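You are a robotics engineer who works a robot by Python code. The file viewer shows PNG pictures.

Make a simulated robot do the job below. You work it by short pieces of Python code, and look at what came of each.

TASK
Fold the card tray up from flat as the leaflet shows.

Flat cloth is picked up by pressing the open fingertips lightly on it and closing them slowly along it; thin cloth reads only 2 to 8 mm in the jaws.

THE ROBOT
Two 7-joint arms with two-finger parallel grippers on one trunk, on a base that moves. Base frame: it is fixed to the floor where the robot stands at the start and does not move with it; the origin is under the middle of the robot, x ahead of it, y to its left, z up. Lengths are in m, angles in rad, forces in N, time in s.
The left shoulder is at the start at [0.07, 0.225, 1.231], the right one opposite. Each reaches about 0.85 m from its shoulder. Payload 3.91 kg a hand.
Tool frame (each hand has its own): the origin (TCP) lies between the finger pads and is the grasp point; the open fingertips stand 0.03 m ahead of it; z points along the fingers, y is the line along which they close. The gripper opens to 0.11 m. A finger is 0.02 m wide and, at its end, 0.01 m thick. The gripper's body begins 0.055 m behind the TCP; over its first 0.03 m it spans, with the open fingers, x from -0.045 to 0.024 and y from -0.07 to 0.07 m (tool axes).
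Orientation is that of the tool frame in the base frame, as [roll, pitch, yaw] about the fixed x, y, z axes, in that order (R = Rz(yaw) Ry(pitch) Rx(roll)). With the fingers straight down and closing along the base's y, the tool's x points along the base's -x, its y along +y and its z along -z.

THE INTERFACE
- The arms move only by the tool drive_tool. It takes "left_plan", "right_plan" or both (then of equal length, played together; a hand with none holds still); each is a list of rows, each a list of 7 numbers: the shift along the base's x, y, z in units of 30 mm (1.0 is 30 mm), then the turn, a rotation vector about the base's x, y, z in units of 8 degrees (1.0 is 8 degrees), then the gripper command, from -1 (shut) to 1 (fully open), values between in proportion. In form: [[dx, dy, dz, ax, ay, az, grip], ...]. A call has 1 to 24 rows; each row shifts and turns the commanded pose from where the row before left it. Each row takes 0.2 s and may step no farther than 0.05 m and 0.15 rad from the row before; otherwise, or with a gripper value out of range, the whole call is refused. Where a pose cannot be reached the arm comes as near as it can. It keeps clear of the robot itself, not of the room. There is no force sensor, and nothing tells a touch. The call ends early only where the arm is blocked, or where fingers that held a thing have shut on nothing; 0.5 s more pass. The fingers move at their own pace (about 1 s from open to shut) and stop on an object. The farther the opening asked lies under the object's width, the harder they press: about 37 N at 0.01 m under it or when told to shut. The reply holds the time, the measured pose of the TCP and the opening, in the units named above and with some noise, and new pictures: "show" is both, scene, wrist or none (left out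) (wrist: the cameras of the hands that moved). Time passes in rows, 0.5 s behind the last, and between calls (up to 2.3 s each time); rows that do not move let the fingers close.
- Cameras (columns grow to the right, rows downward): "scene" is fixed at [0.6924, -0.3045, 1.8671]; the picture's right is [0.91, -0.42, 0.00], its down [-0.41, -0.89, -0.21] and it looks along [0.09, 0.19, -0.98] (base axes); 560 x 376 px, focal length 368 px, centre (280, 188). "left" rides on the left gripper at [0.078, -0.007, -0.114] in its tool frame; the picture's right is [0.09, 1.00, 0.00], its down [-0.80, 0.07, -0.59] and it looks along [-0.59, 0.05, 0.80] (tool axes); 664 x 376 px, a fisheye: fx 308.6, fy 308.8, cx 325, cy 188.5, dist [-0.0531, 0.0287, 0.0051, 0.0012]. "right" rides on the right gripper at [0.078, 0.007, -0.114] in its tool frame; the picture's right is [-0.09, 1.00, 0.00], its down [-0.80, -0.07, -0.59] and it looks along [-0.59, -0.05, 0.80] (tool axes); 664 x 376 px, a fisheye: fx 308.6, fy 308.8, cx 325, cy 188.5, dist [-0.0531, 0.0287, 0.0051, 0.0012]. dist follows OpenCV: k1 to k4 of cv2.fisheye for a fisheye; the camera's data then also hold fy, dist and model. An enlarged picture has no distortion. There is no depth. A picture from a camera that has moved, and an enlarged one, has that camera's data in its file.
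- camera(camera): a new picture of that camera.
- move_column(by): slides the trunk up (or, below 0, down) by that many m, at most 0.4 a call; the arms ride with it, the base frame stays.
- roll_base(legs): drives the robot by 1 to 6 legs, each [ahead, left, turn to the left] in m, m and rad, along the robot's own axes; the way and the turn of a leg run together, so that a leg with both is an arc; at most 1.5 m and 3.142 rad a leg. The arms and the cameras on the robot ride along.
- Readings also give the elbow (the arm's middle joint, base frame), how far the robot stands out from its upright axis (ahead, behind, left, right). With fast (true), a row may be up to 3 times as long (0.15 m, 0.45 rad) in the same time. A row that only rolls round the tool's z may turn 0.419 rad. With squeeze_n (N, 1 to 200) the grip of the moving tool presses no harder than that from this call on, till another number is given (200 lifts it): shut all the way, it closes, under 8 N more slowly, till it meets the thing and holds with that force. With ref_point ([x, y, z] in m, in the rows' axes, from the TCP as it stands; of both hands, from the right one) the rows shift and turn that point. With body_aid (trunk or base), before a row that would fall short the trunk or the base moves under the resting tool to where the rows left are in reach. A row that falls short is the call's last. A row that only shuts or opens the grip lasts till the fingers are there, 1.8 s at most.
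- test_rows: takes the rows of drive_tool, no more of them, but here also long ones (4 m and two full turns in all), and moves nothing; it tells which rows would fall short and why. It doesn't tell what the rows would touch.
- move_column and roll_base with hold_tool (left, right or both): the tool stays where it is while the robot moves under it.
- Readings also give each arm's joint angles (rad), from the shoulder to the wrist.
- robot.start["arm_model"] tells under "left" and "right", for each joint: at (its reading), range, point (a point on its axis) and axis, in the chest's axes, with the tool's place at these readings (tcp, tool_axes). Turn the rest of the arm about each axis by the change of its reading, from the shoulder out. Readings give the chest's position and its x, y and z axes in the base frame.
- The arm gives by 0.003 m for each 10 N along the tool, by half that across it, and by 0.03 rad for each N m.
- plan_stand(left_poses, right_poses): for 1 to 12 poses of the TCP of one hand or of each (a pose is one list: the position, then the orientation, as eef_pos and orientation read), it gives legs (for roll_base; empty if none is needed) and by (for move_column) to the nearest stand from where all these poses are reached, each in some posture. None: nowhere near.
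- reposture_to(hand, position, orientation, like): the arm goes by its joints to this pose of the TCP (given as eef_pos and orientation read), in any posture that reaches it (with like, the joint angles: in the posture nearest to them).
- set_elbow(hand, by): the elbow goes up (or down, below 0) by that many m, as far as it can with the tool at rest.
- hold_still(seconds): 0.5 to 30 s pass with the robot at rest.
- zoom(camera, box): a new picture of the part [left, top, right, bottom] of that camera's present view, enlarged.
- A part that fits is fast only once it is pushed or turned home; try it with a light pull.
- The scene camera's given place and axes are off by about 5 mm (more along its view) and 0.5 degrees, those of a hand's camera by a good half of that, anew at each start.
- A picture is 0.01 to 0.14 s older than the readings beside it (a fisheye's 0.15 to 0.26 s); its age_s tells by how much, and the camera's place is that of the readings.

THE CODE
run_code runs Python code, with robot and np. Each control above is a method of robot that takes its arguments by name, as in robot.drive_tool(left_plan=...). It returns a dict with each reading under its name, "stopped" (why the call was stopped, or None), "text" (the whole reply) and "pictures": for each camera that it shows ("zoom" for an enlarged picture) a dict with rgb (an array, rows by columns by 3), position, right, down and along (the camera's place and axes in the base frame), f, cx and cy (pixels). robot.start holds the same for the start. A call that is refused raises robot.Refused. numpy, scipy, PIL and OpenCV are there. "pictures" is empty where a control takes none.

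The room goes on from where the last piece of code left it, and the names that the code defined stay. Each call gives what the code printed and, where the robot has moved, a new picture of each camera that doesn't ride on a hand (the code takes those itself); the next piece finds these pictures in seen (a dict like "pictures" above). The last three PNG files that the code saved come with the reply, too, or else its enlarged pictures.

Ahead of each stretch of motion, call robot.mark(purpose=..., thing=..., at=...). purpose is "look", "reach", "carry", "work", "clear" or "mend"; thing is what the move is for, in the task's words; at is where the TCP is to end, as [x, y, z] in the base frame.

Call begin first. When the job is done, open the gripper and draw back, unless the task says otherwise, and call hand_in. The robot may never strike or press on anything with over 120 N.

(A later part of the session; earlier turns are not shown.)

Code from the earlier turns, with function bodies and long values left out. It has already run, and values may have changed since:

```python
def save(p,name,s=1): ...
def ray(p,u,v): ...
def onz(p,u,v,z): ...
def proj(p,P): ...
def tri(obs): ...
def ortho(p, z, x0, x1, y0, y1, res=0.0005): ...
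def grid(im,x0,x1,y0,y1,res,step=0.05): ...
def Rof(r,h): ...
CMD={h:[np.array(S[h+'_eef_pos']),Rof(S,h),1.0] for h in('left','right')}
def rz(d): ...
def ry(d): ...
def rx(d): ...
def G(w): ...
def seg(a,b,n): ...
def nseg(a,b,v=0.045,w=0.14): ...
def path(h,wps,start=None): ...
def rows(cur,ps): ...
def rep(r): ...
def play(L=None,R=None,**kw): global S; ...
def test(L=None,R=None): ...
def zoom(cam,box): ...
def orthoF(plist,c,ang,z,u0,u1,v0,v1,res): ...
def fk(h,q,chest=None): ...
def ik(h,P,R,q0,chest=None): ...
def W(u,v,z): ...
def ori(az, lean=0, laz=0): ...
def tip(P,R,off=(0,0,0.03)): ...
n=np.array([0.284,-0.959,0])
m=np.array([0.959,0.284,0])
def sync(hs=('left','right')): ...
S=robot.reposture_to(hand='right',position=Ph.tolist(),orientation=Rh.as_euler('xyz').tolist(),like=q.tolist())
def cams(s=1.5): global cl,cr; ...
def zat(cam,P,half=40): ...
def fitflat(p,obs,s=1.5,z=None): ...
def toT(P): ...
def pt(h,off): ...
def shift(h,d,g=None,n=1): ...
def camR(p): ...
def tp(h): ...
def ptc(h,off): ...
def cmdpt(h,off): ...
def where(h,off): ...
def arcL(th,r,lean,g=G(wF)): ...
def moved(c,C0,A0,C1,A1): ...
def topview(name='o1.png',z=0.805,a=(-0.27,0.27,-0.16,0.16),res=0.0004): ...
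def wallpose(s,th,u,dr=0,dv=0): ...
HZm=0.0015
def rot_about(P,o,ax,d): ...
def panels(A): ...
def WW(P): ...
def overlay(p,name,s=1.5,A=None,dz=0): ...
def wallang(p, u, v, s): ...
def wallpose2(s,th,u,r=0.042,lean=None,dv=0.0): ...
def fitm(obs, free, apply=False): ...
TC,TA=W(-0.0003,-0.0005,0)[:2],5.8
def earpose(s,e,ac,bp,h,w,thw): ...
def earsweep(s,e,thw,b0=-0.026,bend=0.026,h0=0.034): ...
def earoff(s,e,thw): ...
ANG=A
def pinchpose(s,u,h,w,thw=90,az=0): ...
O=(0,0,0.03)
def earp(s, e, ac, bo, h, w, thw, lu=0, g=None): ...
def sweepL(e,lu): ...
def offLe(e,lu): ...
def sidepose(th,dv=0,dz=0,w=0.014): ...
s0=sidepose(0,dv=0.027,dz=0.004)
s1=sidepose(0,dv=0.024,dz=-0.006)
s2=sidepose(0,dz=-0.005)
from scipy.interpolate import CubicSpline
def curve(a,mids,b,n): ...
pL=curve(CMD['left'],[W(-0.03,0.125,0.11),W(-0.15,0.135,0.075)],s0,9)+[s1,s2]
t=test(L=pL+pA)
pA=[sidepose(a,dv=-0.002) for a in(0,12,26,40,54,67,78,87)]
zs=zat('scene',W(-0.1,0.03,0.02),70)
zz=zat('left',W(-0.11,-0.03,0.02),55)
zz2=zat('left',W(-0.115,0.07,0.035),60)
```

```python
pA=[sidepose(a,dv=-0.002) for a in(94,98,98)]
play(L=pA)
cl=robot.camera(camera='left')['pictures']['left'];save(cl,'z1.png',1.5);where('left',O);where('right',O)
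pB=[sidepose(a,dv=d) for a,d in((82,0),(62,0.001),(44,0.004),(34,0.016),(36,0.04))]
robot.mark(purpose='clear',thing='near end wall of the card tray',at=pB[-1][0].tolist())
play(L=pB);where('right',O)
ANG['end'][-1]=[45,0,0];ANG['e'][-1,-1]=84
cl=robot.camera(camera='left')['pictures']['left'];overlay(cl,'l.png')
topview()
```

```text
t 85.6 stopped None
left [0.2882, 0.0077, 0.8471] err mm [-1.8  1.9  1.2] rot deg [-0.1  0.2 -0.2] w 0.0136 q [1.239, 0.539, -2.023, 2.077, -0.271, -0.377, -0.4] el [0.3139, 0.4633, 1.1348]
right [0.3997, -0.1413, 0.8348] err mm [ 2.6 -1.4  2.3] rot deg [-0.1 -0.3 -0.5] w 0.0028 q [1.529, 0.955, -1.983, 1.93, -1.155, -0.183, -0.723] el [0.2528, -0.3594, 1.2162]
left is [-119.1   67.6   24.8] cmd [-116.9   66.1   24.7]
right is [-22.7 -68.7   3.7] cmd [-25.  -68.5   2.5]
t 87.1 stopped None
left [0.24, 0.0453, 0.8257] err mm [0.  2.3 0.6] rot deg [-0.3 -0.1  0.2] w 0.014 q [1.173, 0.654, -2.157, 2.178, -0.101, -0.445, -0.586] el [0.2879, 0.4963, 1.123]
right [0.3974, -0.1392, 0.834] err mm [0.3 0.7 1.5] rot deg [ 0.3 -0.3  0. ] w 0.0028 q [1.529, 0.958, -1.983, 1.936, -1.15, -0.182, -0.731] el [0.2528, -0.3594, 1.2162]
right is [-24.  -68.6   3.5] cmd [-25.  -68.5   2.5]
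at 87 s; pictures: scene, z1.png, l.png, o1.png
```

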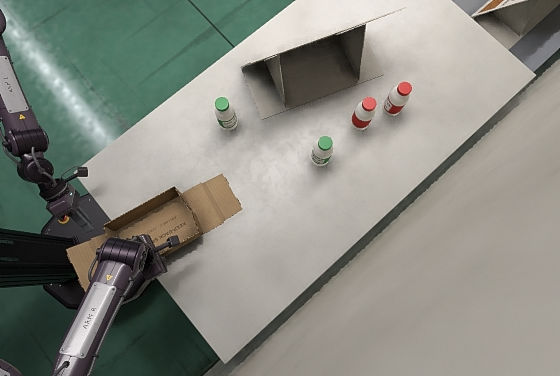

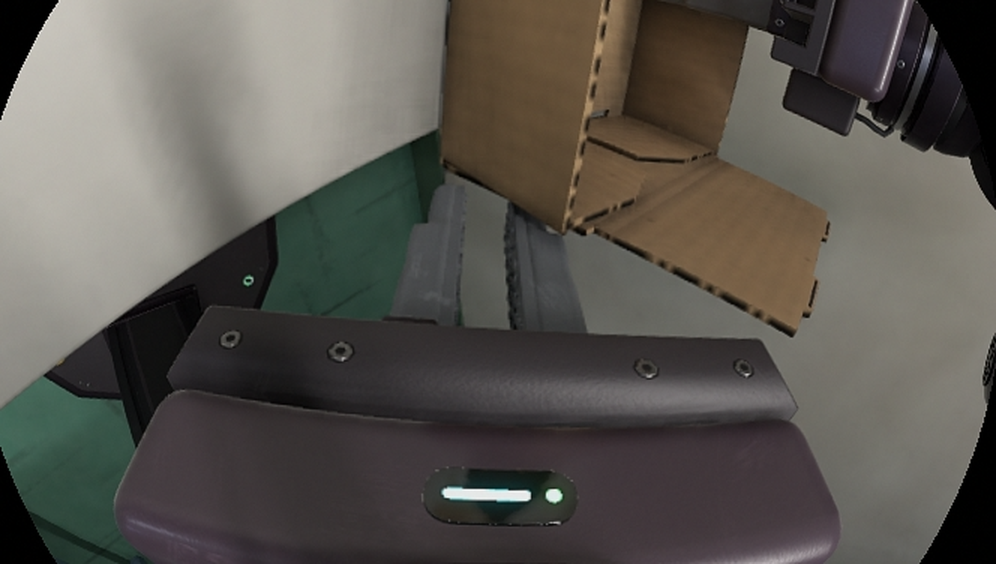

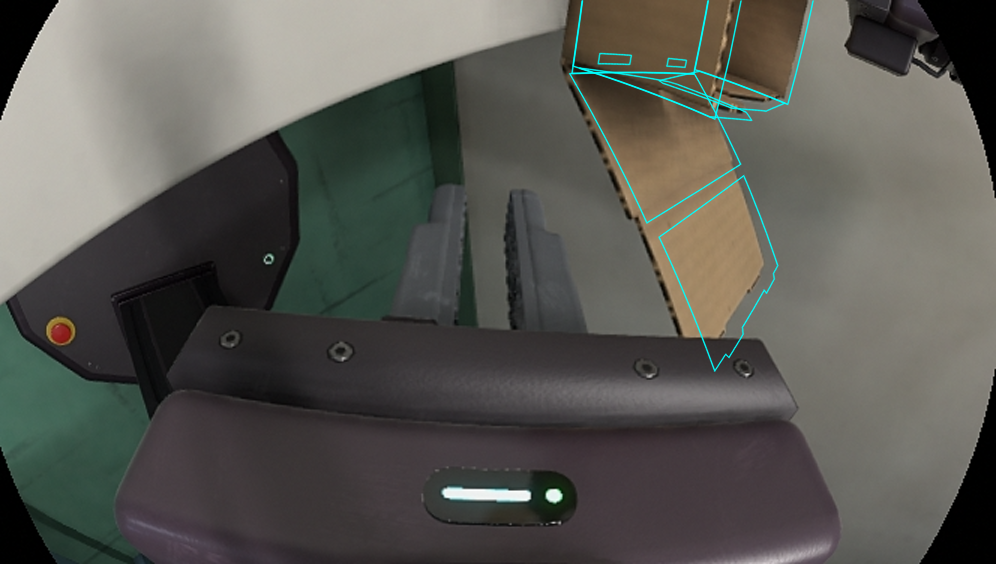

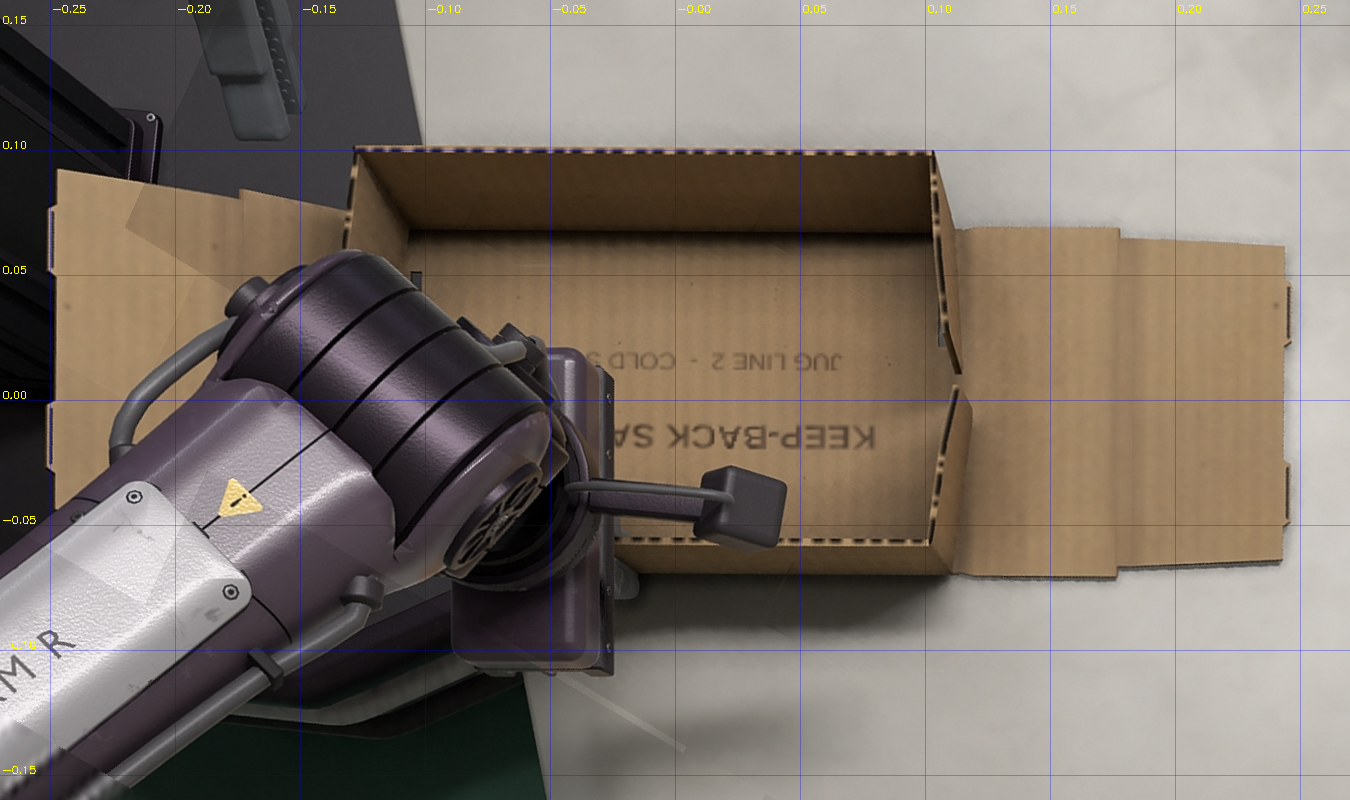

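```python
ANG['end'][-1]=[42,0,0];ANG['wl']=77
C0,A0=W(0.001,0,0)[:2],TA
C1,A1=(m*0.45+n*0.028)[:2],72.0
c=CMD['right'];N=14
pR=[c]*3+[[c[0]+[0,0,0.004],c[1],c[2]]]
for i in range(1,N+1):
    t=i/N;t=0.5*t+0.5*(3*t*t-2*t**3)
    p=moved(c,C0,A0,C0+(C1-C0)*t,A0+(A1-A0)*t);p[0]=p[0]+[0,0,0.004];pR.append(p)
pR.append(moved(c,C0,A0,C1,A1))
TC,TA=C1,A1
def endpose(e,pt_,a,z,lean,w,v=0.01,az=90,g=None):
    R=ori(az,lean,0 if e>0 else 180);sy=np.sign((rz(-TA)*R).apply([0,1,0])[0]*e)
    off={'back':(0,-sy*(w/2+0.0085),0.029),'F1':(0,-sy*w/2,0.03),'F2':(0,sy*w/2,0.03),'mid':(0,0,0.03)}[pt_]
    return [tip(W(e*(0.112+a),v,z),R,off),R,G(w if g is None else g)]
wE=0.045
e0=endpose(1,'back',0.155,0.012,50,wE)
pL=curve(CMD['left'],[[0.25,0.15,0.90],[0.37,0.32,0.92]],e0,22)
RA=[(0.112,0.005),(0.106,0.028),(0.093,0.05),(0.07,0.071),(0.04,0.083),(0.012,0.087),(-0.013,0.089),(-0.033,0.091)]
fut=[endpose(1,'back',0.113,-0.02,50,wE)]+[endpose(1,'back',a,z,50,wE) for a,z in RA]+[endpose(1,'F2',0,0.051,l,wE) for l in(40,25,10,0)]+[endpose(1,'F2',0.001,0.02,0,0.01)]*2
t=test(L=pL+fut,R=pR)
def lowest(p):
    w=(p[2]+1)*0.055
    Q=[(x,y,0.031) for x in(-.011,.011) for y in(-w/2-.01,w/2+.01)]+[(x,y,-0.055) for x in(-.045,.024) for y in(-.07,.07)]+[(0.1,0,-0.10)]
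    Q=p[0]+p[1].apply(Q);return Q[Q[:,2].argmin()]
for p in pL: print(lowest(p),p[1].as_matrix()[:,2],p[1].as_matrix()[:,0])
print(max(np.linalg.norm(r[3:6]) for r in rows(CMD['left'],pL))*8)
```

```text
every row is in reach
[0.2458 0.0662 0.7952] [ 0.0632 -0.6903 -0.7208] [ 0.9778  0.1873 -0.0936]
[0.2412 0.0869 0.8103] [ 0.0526 -0.6777 -0.7334] [ 0.9444  0.2723 -0.184 ]
[0.2376 0.1074 0.8252] [ 0.0397 -0.6661 -0.7448] [ 0.8953  0.3547 -0.2695]
[0.2355 0.1279 0.8395] [ 0.0249 -0.6556 -0.7547] [ 0.8313  0.433  -0.3487]
[0.2355 0.1485 0.8528] [ 0.0083 -0.6463 -0.763 ] [ 0.7534  0.5058 -0.4202]
[0.2382 0.1692 0.8648] [-0.0097 -0.6385 -0.7696] [ 0.6629  0.5721 -0.483 ]
[0.2437 0.1899 0.8753] [-0.0289 -0.6322 -0.7743] [ 0.5615  0.6306 -0.5358]
[0.2516 0.2102 0.8842] [-0.049  -0.6276 -0.777 ] [ 0.4508  0.6803 -0.5779]
[0.2617 0.23   0.8914] [-0.0695 -0.6247 -0.7777] [ 0.3327  0.7205 -0.6085]
[0.2739 0.2488 0.8968] [-0.0901 -0.6237 -0.7765] [ 0.2091  0.7504 -0.627 ]
[0.3522 0.2578 0.8981] [-0.1106 -0.6244 -0.7732] [ 0.0822  0.7696 -0.6332]
[0.3675 0.2796 0.8933] [-0.1305 -0.6269 -0.7681] [-0.0458  0.7777 -0.627 ]
[0.383  0.2997 0.8865] [-0.1495 -0.6312 -0.761 ] [-0.1729  0.7745 -0.6085]
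[0.3983 0.3177 0.8776] [-0.1674 -0.6372 -0.7523] [-0.2968  0.7602 -0.5779]
[0.4133 0.3335 0.8667] [-0.1837 -0.6448 -0.742 ] [-0.4156  0.735  -0.5358]
[0.4281 0.3472 0.8542] [-0.1982 -0.6538 -0.7303] [-0.5271  0.6992 -0.483 ]
[0.4426 0.359  0.8404] [-0.2107 -0.6641 -0.7173] [-0.6294  0.6536 -0.4202]
[0.457  0.3693 0.8256] [-0.2209 -0.6756 -0.7034] [-0.721   0.5988 -0.3487]
[0.4713 0.3781 0.8101] [-0.2288 -0.6879 -0.6888] [-0.8001  0.5359 -0.2695]
[0.4855 0.3858 0.7941] [-0.2341 -0.7011 -0.6736] [-0.8656  0.4658 -0.184 ]
[0.4998 0.3926 0.778 ] [-0.2367 -0.7147 -0.6582] [-0.9162  0.3897 -0.0936]
[0.5351 0.3919 0.7621] [-0.2367 -0.7286 -0.6428] [-0.9511  0.309   0.    ]
7.453827853303654
at 87 s; pictures: scene
```

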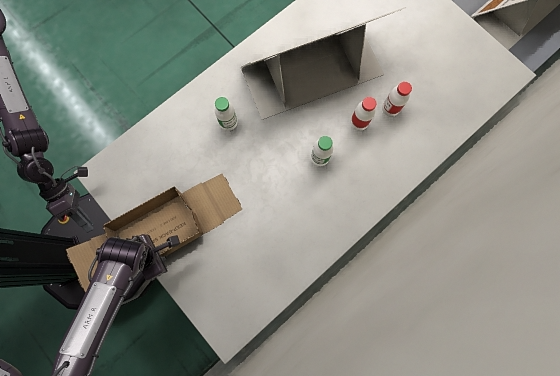

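```python
robot.mark(purpose='carry',thing='card tray',at=pR[-1][0].tolist())
play(L=pL,R=pR);where('left',O);where('right',O)
cams();overlay(cl,'l.png');overlay(cr,'r.png');topview()
```

```text
t 92.6 stopped None
left [0.5278, 0.4033, 0.8061] err mm [ 2.3  5.3 -0.8] rot deg [-0.1 -0.   0.1] w 0.0448 q [1.283, 0.483, -2.279, 0.464, -0.949, 1.436, 1.466] el [0.3217, 0.4498, 1.1422]
right [0.4954, 0.0544, 0.8334] err mm [-1.2 -0.7  0.9] rot deg [0.2 0.4 0. ] w 0.0028 q [1.574, 0.213, -2.035, 1.381, -1.112, 0.091, -1.641] el [0.3629, -0.1713, 1.2239]
left is [291.5   7.5 -13.1] cmd [286.2  10.  -12.4]
right is [-26.2 -68.6   4.1] cmd [-26.  -68.5   2.5]
at 93 s; pictures: scene, l.png, r.png, o1.png
```

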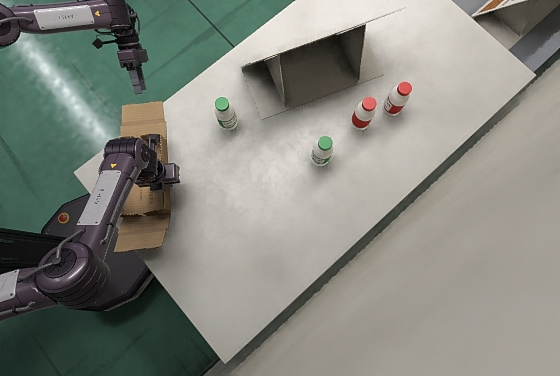

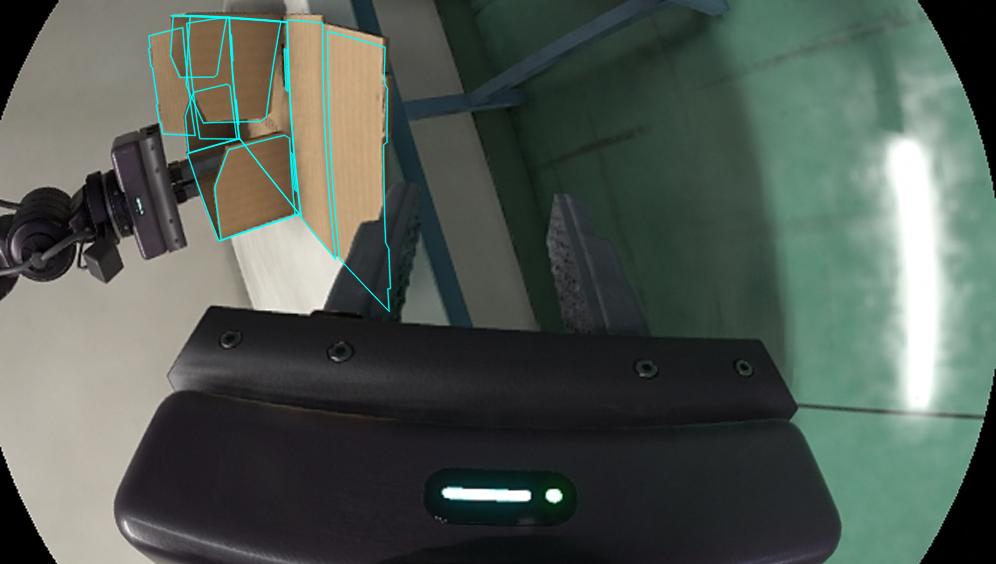

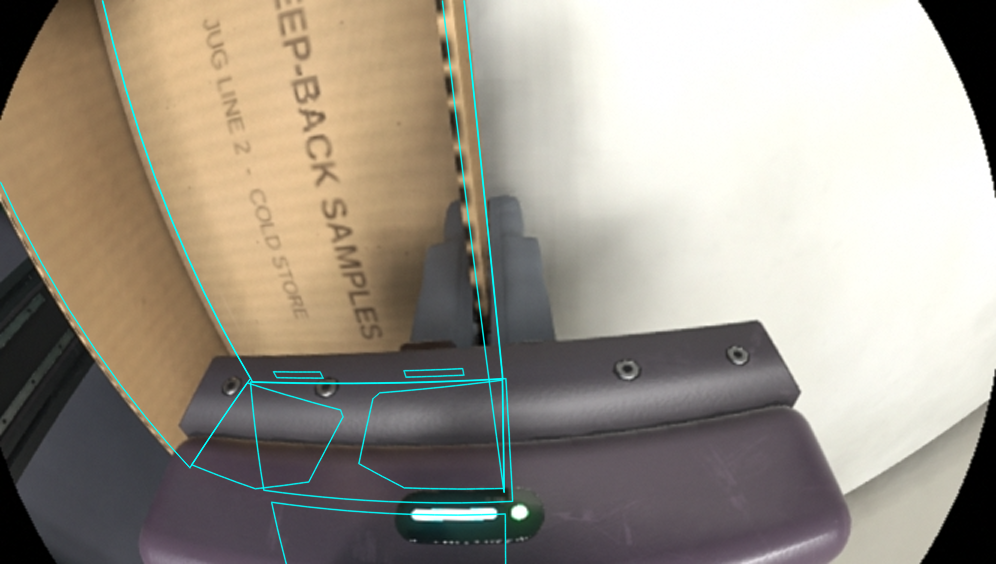

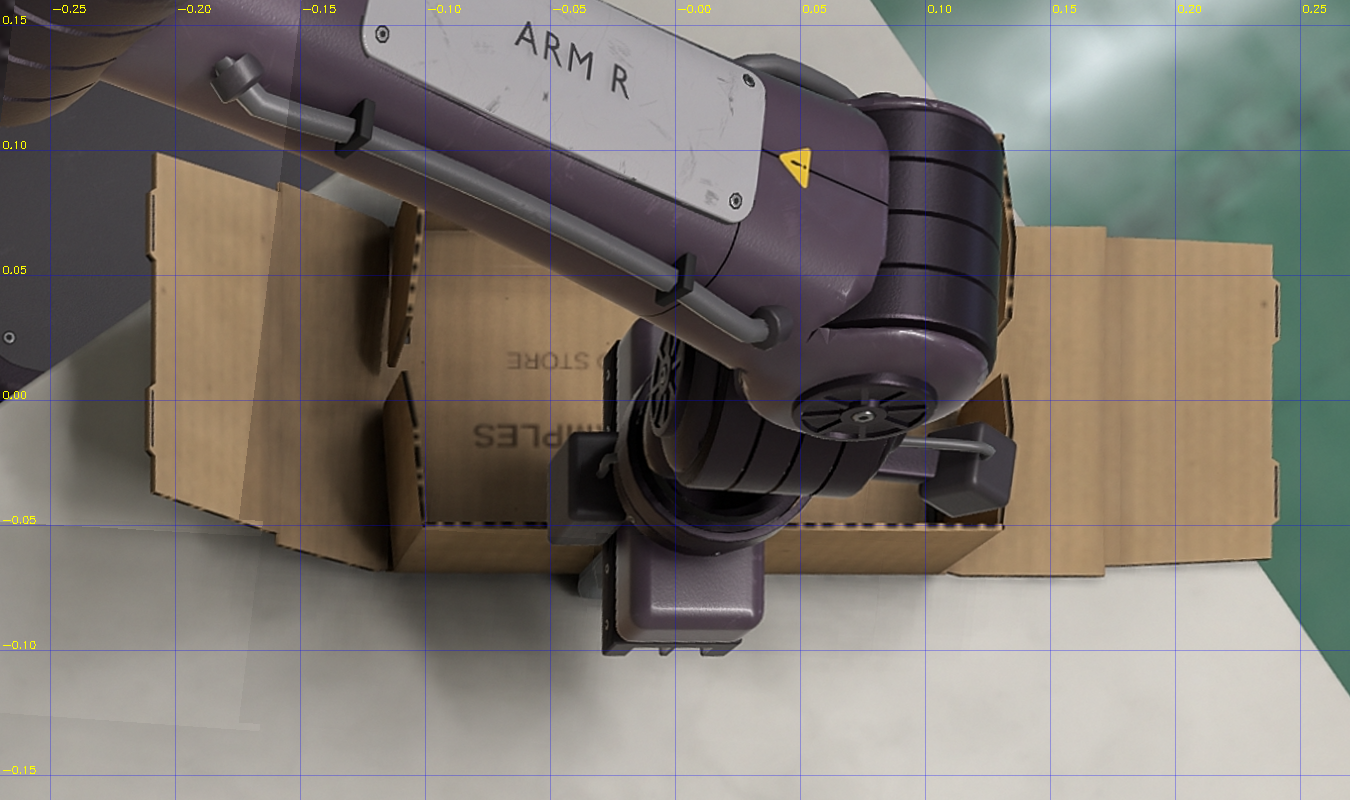

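```python
TC=W(-0.0015,0,0)[:2]
pr_,Rr_,ptsR=fk('right',S['right_joint angles']);print('R',[toT(x).round(3).tolist() for x in ptsR[3:]])
qq=np.array(S['left_joint angles'])
for p in fut:
    qq,e=ik('left',p[0],p[1],qq);pts=fk('left',qq)[2]
    print(qq.round(2),round(e,1),[toT(x).round(3).tolist() for x in pts[4:]],round(min(np.linalg.norm(a-b) for a in pts[4:] for b in ptsR[4:]),3))
save(zoom('left',[0,60,200,260]),'z1.png',1.5)
```

```text
R [[-0.278, -0.01, 0.424], [-0.025, -0.059, 0.3], [-0.025, -0.065, 0.226], [-0.025, -0.065, 0.171]]
[ 1.22  0.5  -2.1   0.57 -0.95  1.23  1.5 ] 0.0 [[0.388, 0.005, 0.167], [0.414, 0.01, 0.097], [0.372, 0.01, 0.062]] 0.419
[ 1.28  0.57 -2.05  0.7  -1.    1.16  1.5 ] 0.0 [[0.392, 0.005, 0.194], [0.413, 0.01, 0.122], [0.371, 0.01, 0.087]] 0.412
[ 1.33  0.65 -2.    0.84 -1.03  1.09  1.54] 0.0 [[0.391, 0.008, 0.218], [0.407, 0.01, 0.145], [0.365, 0.01, 0.11]] 0.402
[ 1.37  0.72 -1.95  0.98 -1.04  1.02  1.6 ] 0.0 [[0.384, 0.012, 0.241], [0.394, 0.01, 0.167], [0.352, 0.01, 0.132]] 0.387
[ 1.39  0.78 -1.88  1.14 -1.03  0.93  1.7 ] 0.0 [[0.367, 0.017, 0.263], [0.371, 0.01, 0.188], [0.329, 0.01, 0.153]] 0.363
[ 1.38  0.82 -1.81  1.26 -1.    0.85  1.79] 0.0 [[0.344, 0.022, 0.274], [0.341, 0.01, 0.2], [0.299, 0.01, 0.165]] 0.333
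[ 1.36  0.83 -1.76  1.35 -0.98  0.78  1.87] 0.0 [[0.322, 0.025, 0.277], [0.313, 0.01, 0.204], [0.271, 0.01, 0.169]] 0.306
[ 1.33  0.82 -1.71  1.41 -0.96  0.72  1.93] 0.0 [[0.302, 0.027, 0.278], [0.288, 0.01, 0.206], [0.246, 0.01, 0.171]] 0.282
[ 1.3   0.82 -1.67  1.46 -0.95  0.67  1.97] 0.0 [[0.285, 0.028, 0.279], [0.268, 0.01, 0.208], [0.226, 0.01, 0.173]] 0.262
[ 1.37  0.8  -1.69  1.55 -0.99  0.49  2.05] 0.0 [[0.256, 0.027, 0.305], [0.238, 0.01, 0.234], [0.202, 0.01, 0.192]] 0.241
[ 1.48  0.72 -1.77  1.64 -1.06  0.27  2.2 ] 0.0 [[0.202, 0.022, 0.332], [0.186, 0.01, 0.26], [0.163, 0.01, 0.21]] 0.203
[ 1.6   0.56 -1.9   1.68 -1.14  0.11  2.38] 0.0 [[0.137, 0.016, 0.346], [0.13, 0.01, 0.272], [0.12, 0.01, 0.217]] 0.164
[ 1.68  0.41 -2.    1.68 -1.18  0.06  2.52] 0.0 [[0.088, 0.013, 0.346], [0.091, 0.01, 0.271], [0.091, 0.01, 0.216]] 0.138
[ 1.6   0.44 -2.    1.63 -1.15  0.    2.44] 0.0 [[0.109, 0.01, 0.315], [0.11, 0.01, 0.24], [0.109, 0.01, 0.185]] 0.152
[ 1.6   0.44 -2.    1.62 -1.16 -0.    2.43] 0.0 [[0.11, 0.01, 0.315], [0.11, 0.01, 0.24], [0.109, 0.01, 0.185]] 0.152
at 93 s; pictures: z1.png
```

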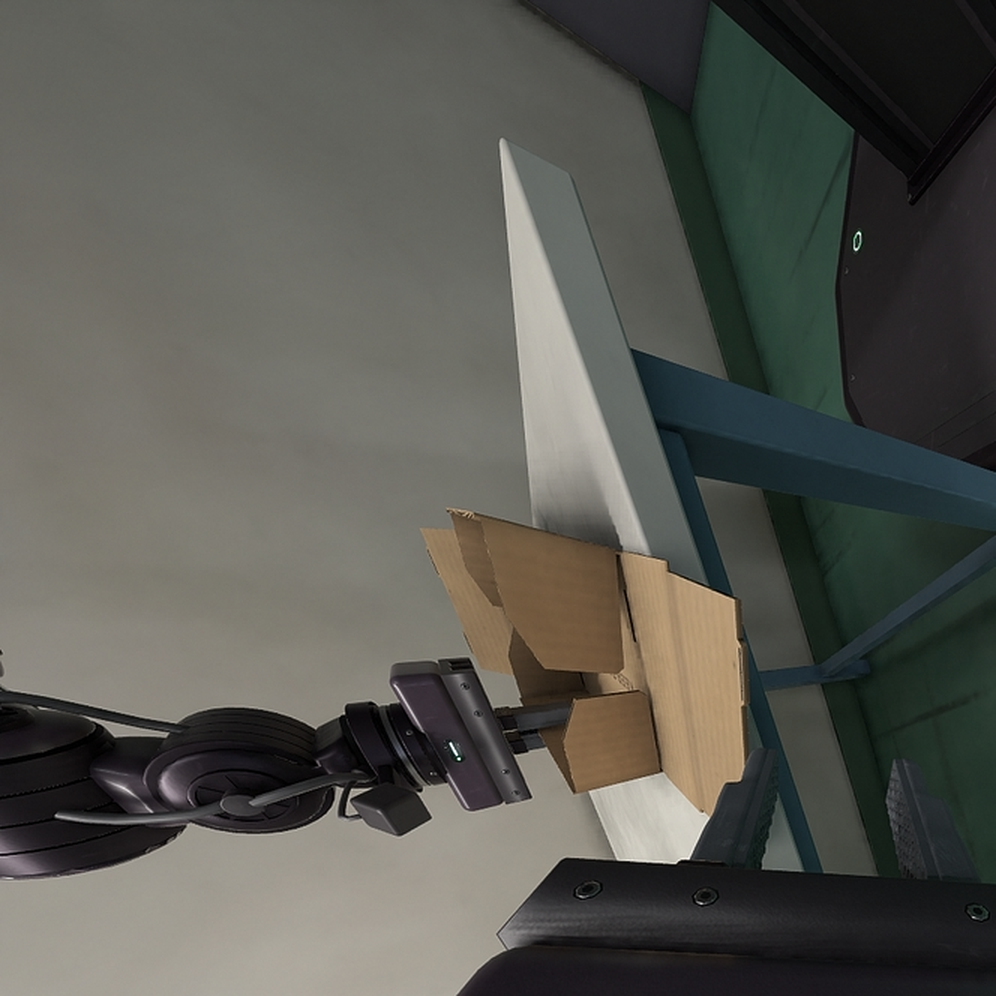

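```python
VE=0.018
E=lambda pt_,a,z,lean,w=wE,g=None: endpose(1,pt_,a,z,lean,w,v=VE,g=g)
pL=[E('back',0.146,-0.008,50),E('back',0.128,-0.021,50),E('back',0.109,-0.021,50)]+[E('back',a-0.003,z,50) for a,z in RA[:6]]
robot.mark(purpose='work',thing='far end wall of the card tray',at=E('back',*RA[-1],50)[0].tolist())
play(L=pL);where('left',O);where('right',O)
ANG['end'][1]=[58,34,34]
def look(e=1,h='left',half=75):
    global zz,zs
    cams();overlay(cl if h=='left' else cr,'l.png')
    zz=zat(h,W(e*0.10,0.02,0.05),half);save(zz,'z1.png',1.5)
    zs=zat('scene',W(e*0.10,0.0,0.04),45);overlay(zs,'z2.png',2,dz=0.0035)
look()
```

```text
t 94.7 stopped None
left [0.4727, 0.2623, 0.884] err mm [0.4 2.1 2.1] rot deg [ 0.  -0.2  0.3] w 0.0454 q [1.196, 0.867, -1.492, 1.381, -1.148, 0.661, 1.777] el [0.2599, 0.539, 1.1577]
right [0.4952, 0.052, 0.833] err mm [-1.4 -3.1  0.5] rot deg [0.  0.4 0.5] w 0.0028 q [1.576, 0.211, -2.037, 1.381, -1.114, 0.093, -1.648] el [0.3629, -0.1713, 1.2239]
left is [143.3  18.3  65.8] cmd [140.2  18.   62.6]
right is [-26.4 -68.5   3.2] cmd [-24.5 -68.5   2.5]
at 95 s; pictures: scene, l.png, z1.png, z2.png
```

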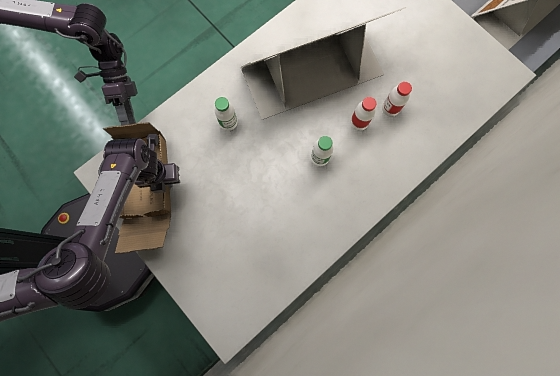

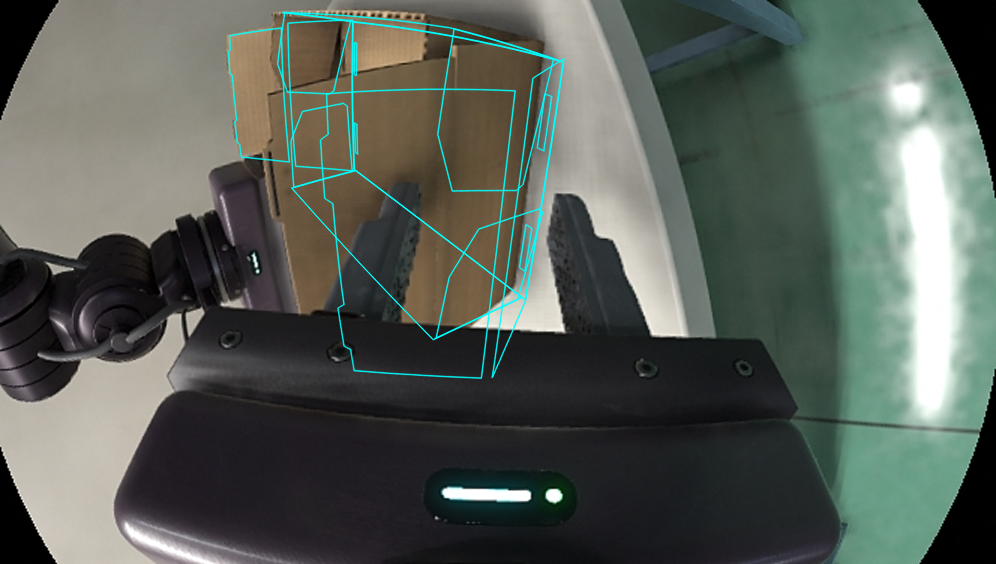

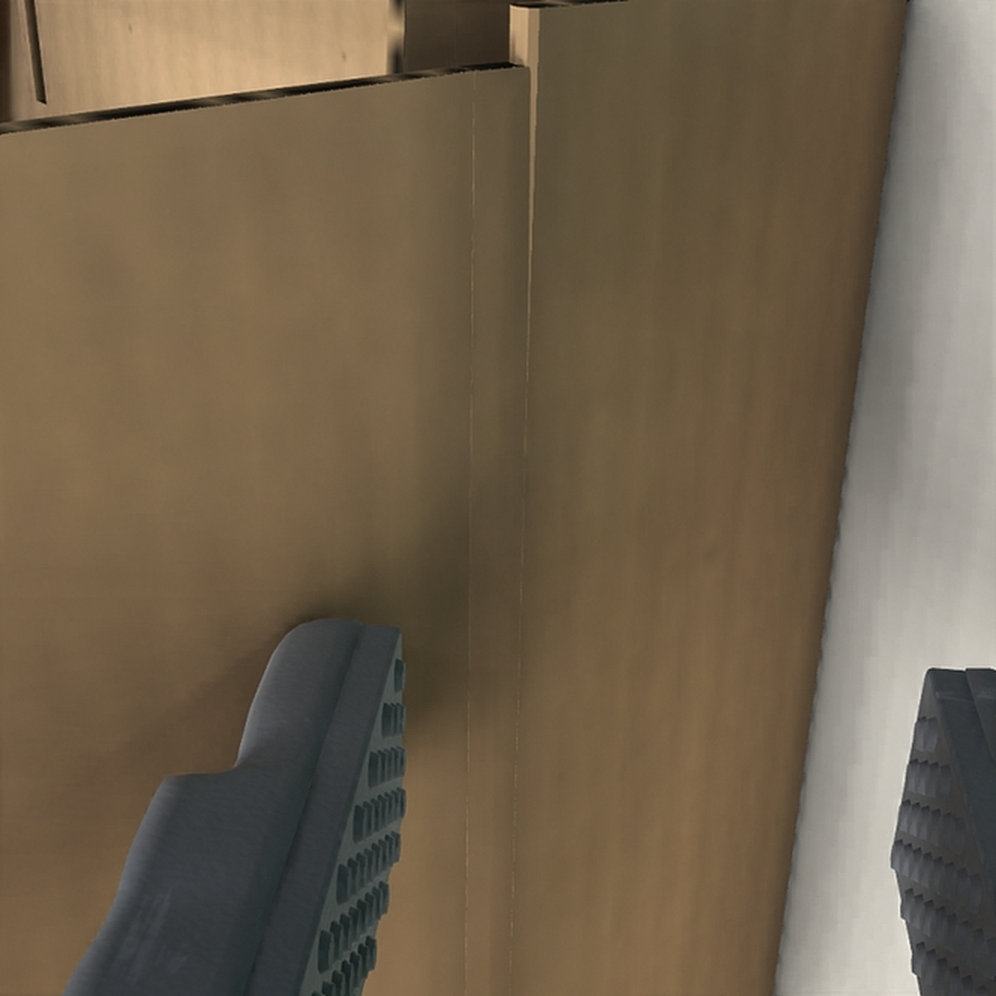

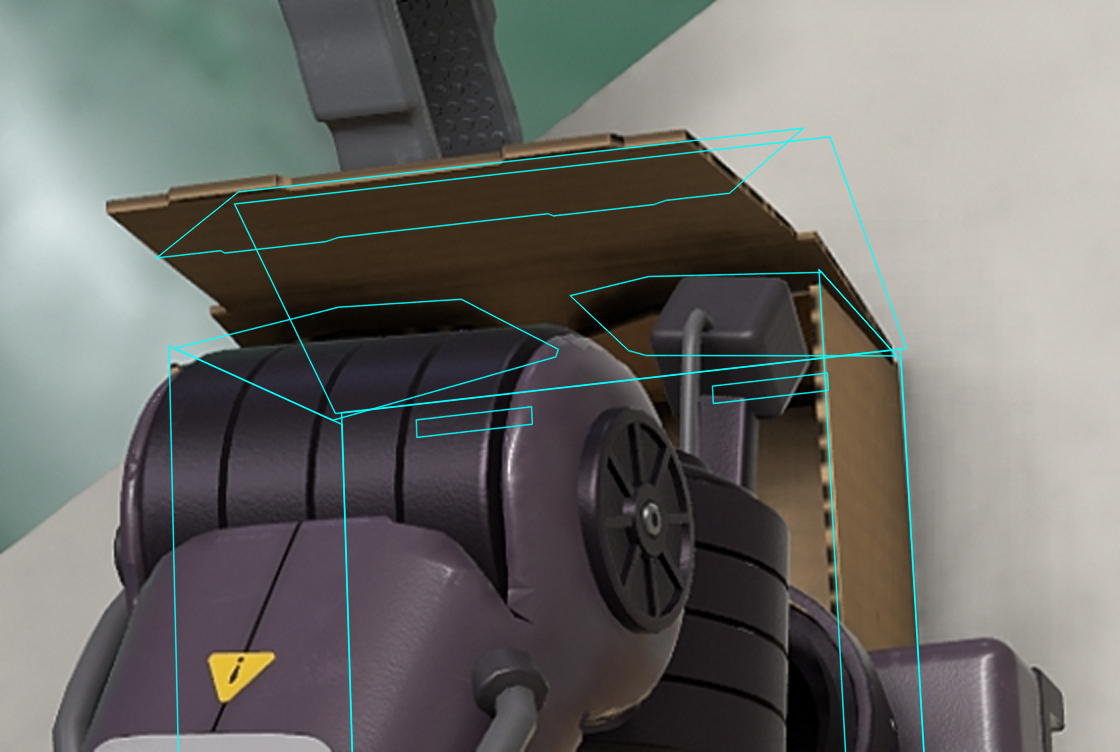

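```python
TC=W(-0.002,0,0)[:2]
pL=[E('back',a,z,50) for a,z in((-0.004,0.088),(-0.018,0.089),(-0.028,0.089),(-0.033,0.089))]
robot.mark(purpose='work',thing='far inner wall of the card tray',at=E('F2',0.001,0.02,0,0.01)[0].tolist())
play(L=pL);where('left',(0,wE/2,0.03));where('left',(0,-wE/2,0.03));where('right',O)
ANG['end'][1]=[90,31,31];ANG['e'][1,1]=90;ANG['e'][1,-1]=90
look(half=100)
```

```text
t 96.0 stopped None
left [0.4605, 0.2207, 0.8861] err mm [1.8 2.3 2.2] rot deg [-0.1 -0.1  0.3] w 0.0448 q [1.145, 0.846, -1.436, 1.478, -1.098, 0.578, 1.888] el [0.2624, 0.5338, 1.1465]
right [0.4954, 0.0517, 0.8326] err mm [-1.2 -3.4  0.1] rot deg [0.  0.4 0.7] w 0.0028 q [1.576, 0.215, -2.039, 1.381, -1.114, 0.094, -1.653] el [0.3645, -0.1738, 1.2223]
left is [114.8  16.6  48.9] cmd [112.6  18.   47.4]
left is [85.9 16.6 83.4] cmd [83.7 18.  81.8]
right is [-25.3 -68.5   3.7] cmd [-22.5 -68.5   2.5]
at 96 s; pictures: scene, l.png, z1.png, z2.png
```

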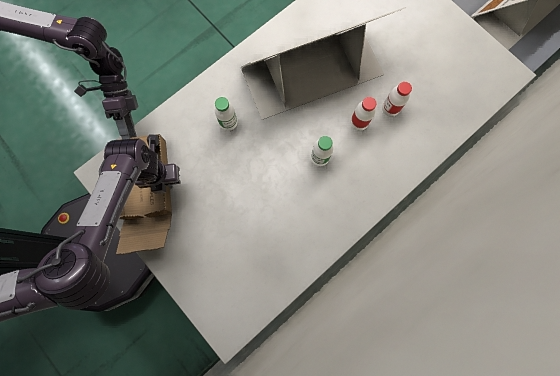

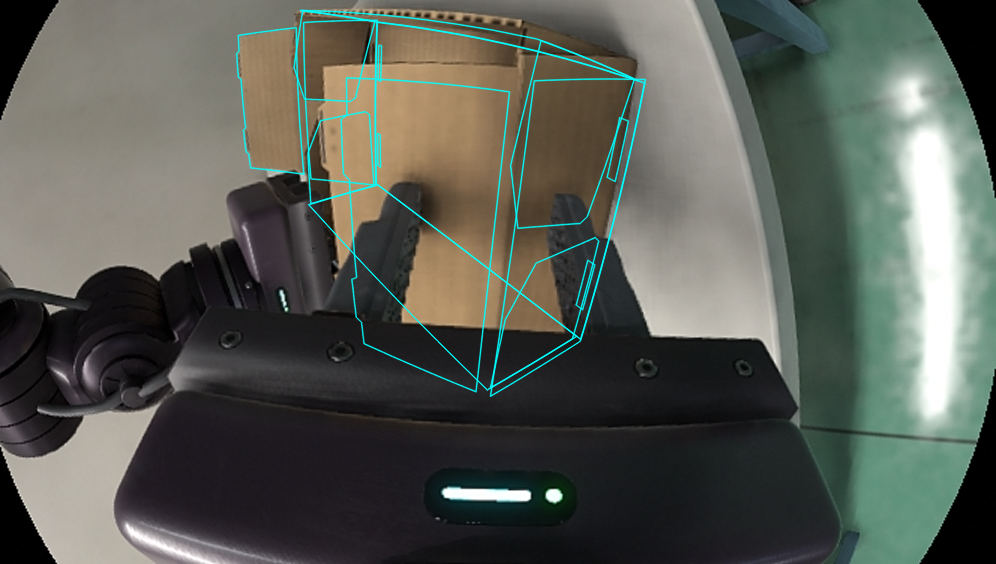

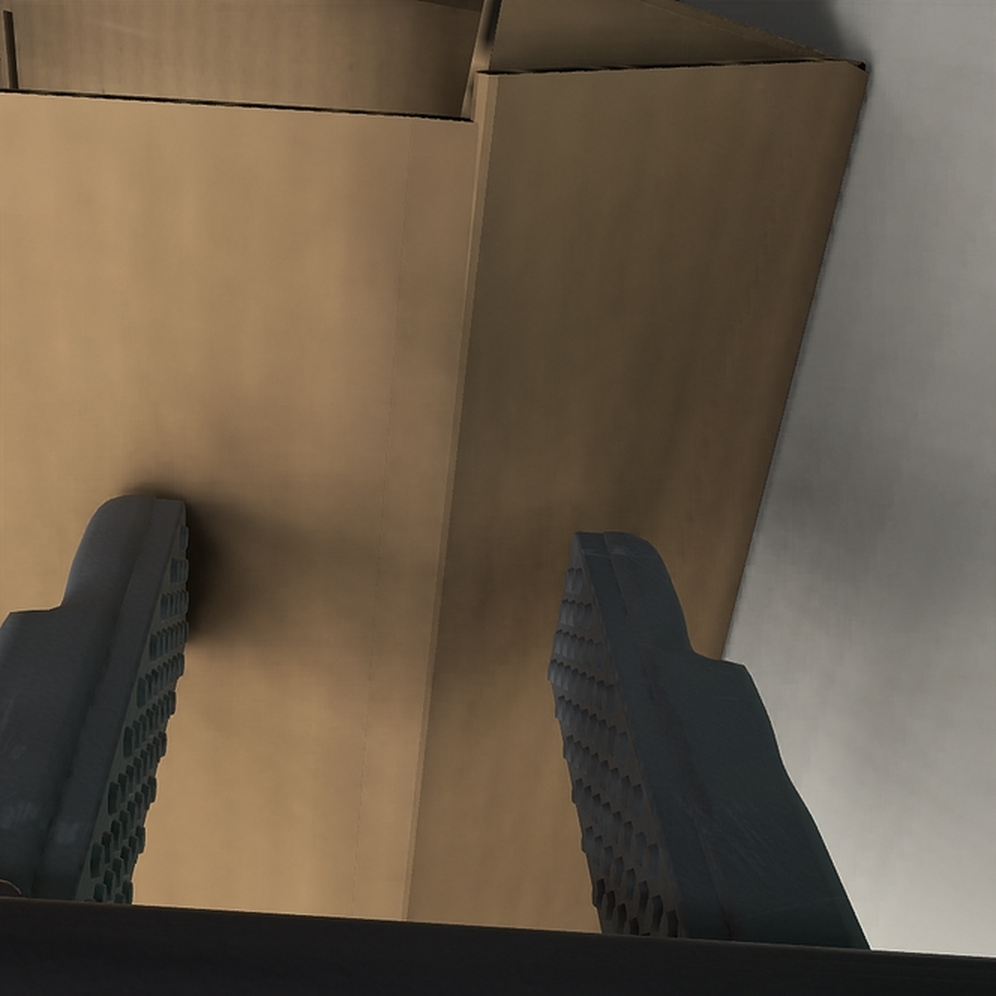

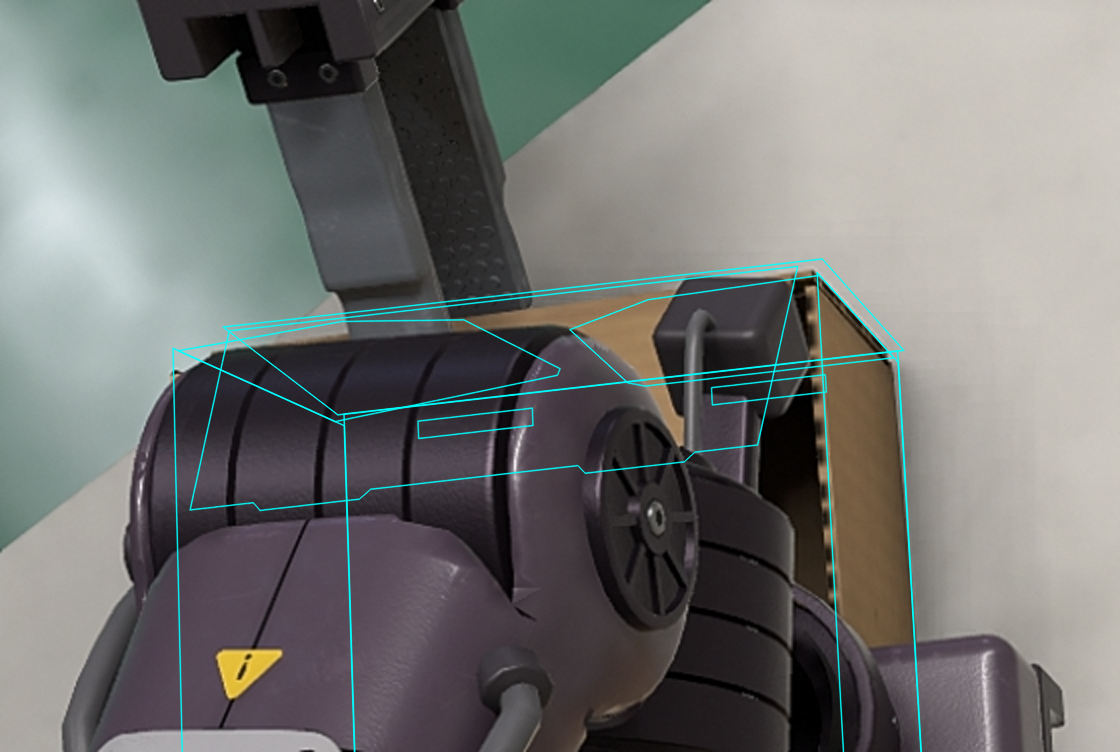

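```python
TC=W(-0.0025,0.0003,0)[:2];TA+=0.6
pL=[E('F2',a,z,l) for a,z,l in((0.001,0.048,44),(0,0.049,37),(-0.0005,0.049,30),(-0.001,0.048,23),(-0.001,0.047,17))]
play(L=pL);where('left',(0,wE/2,0.03));where('left',(0,-wE/2,0.03));where('right',O)
ANG['end'][1]=[90,85,15]
look(half=100)
```

```text
t 97.4 stopped None
left [0.4509, 0.1994, 0.8867] err mm [1.3 4.9 4.4] rot deg [ 0.3 -0.2  0.1] w 0.0451 q [1.36, 0.693, -1.578, 1.71, -1.26, 0.04, 2.262] el [0.3035, 0.501, 1.1813]
right [0.4964, 0.0519, 0.8326] err mm [-0.2 -3.2  0.1] rot deg [0.  0.6 0.7] w 0.0028 q [1.578, 0.211, -2.037, 1.379, -1.114, 0.096, -1.651] el [0.362, -0.1722, 1.2219]
left is [114.1  18.   49.2] cmd [111.  18.  47.]
left is [71.1 18.  62.2] cmd [68.  18.  60.2]
right is [-23.  -68.7   2.9] cmd [-20.7 -68.6   2.5]
at 97 s; pictures: scene, l.png, z1.png, z2.png
```

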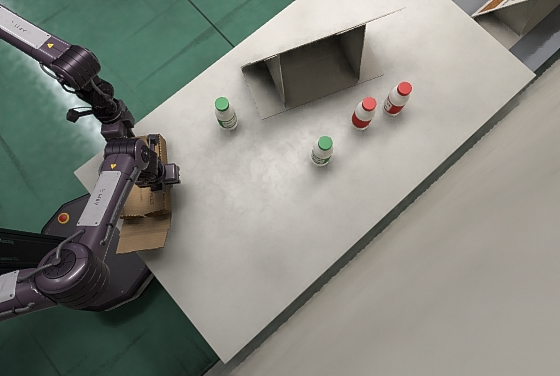

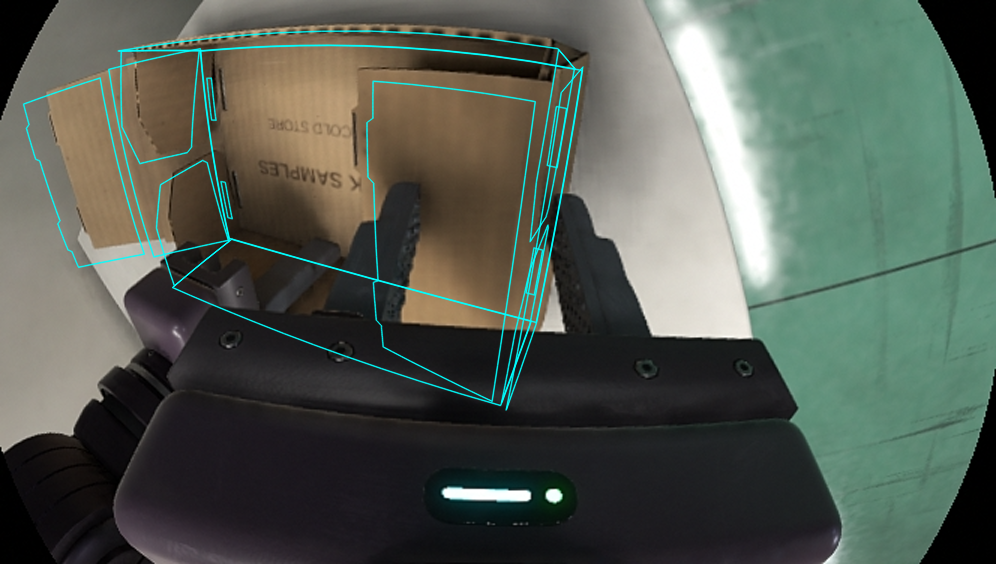

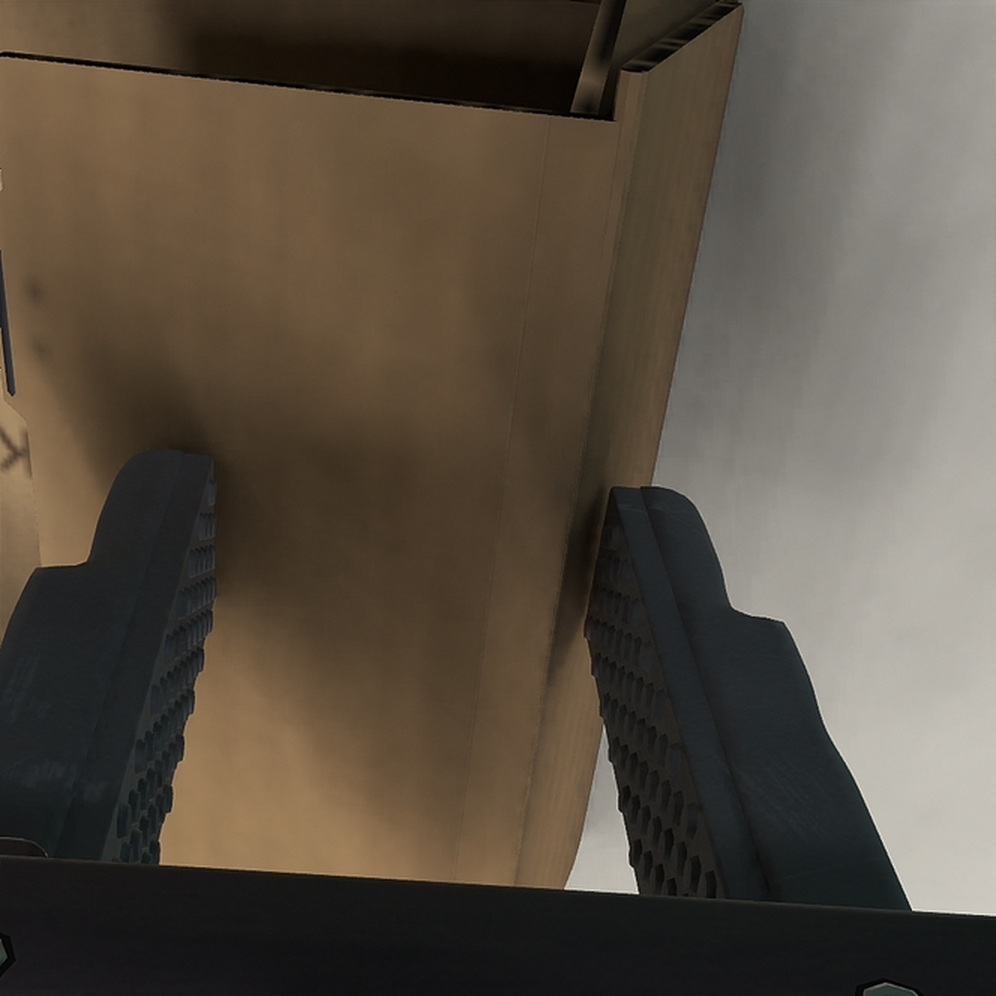

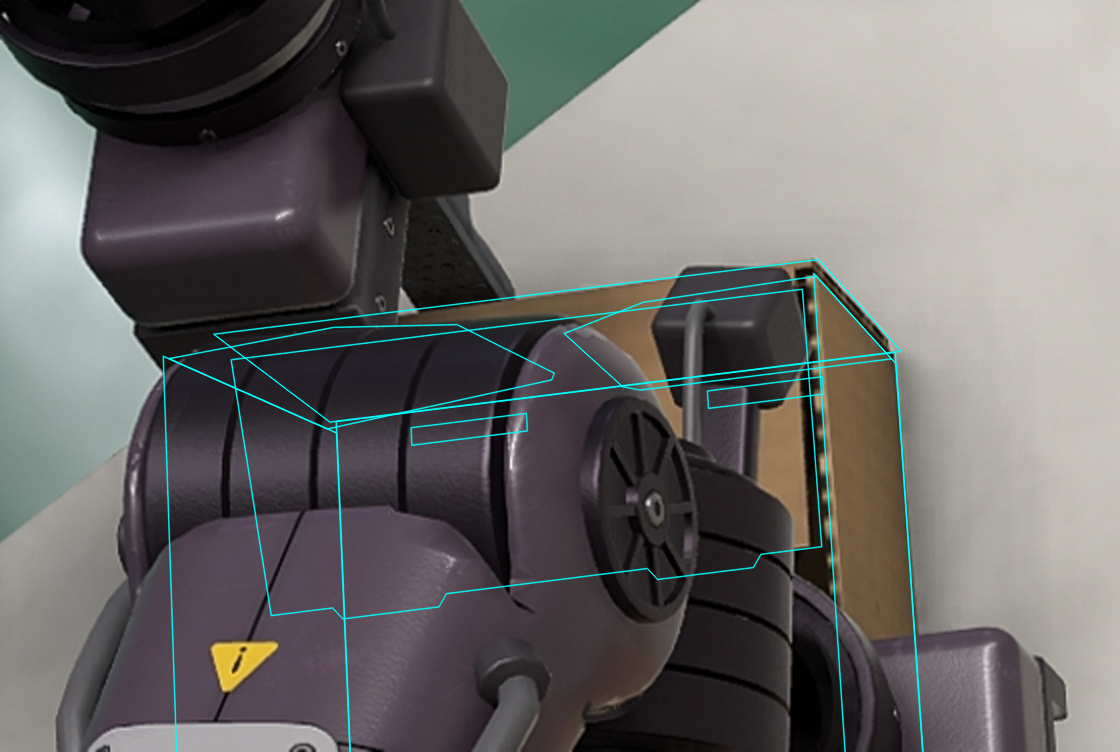

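```python
pL=[E('F2',-0.001,0.043,12),E('F2',-0.001,0.037,8,g=0.040),E('F2',-0.001,0.031,6,0.042,g=0.035),E('F2',-0.001,0.026,4,0.035)]
t=test(L=pL)
play(L=pL);w=S['left_grip_width'];where('left',(0,w/2,0.03));where('left',(0,-w/2,0.03));where('right',O)
ANG['end'][1]=[90,95,45]
look(half=100)
```

```text
every row is in reach
t 98.6 stopped None
left [0.4502, 0.1947, 0.86] err mm [1.4 2.7 2.9] rot deg [ 0.3 -0.5  0.2] w 0.0363 q [1.454, 0.536, -1.759, 1.686, -1.283, -0.094, 2.407] el [0.3306, 0.4608, 1.1934]
right [0.4959, 0.0522, 0.8323] err mm [-0.7 -2.9 -0.2] rot deg [0.  0.4 0.6] w 0.0028 q [1.576, 0.213, -2.039, 1.379, -1.114, 0.094, -1.651] el [0.3589, -0.1714, 1.2239]
left is [115.2  16.   29.7] cmd [111.6  18.   26. ]
left is [78.9 15.9 31.9] cmd [75.4 18.  28.5]
right is [-22.6 -67.8   3.2] cmd [-20.7 -68.6   2.5]
at 99 s; pictures: scene, l.png, z1.png, z2.png
```

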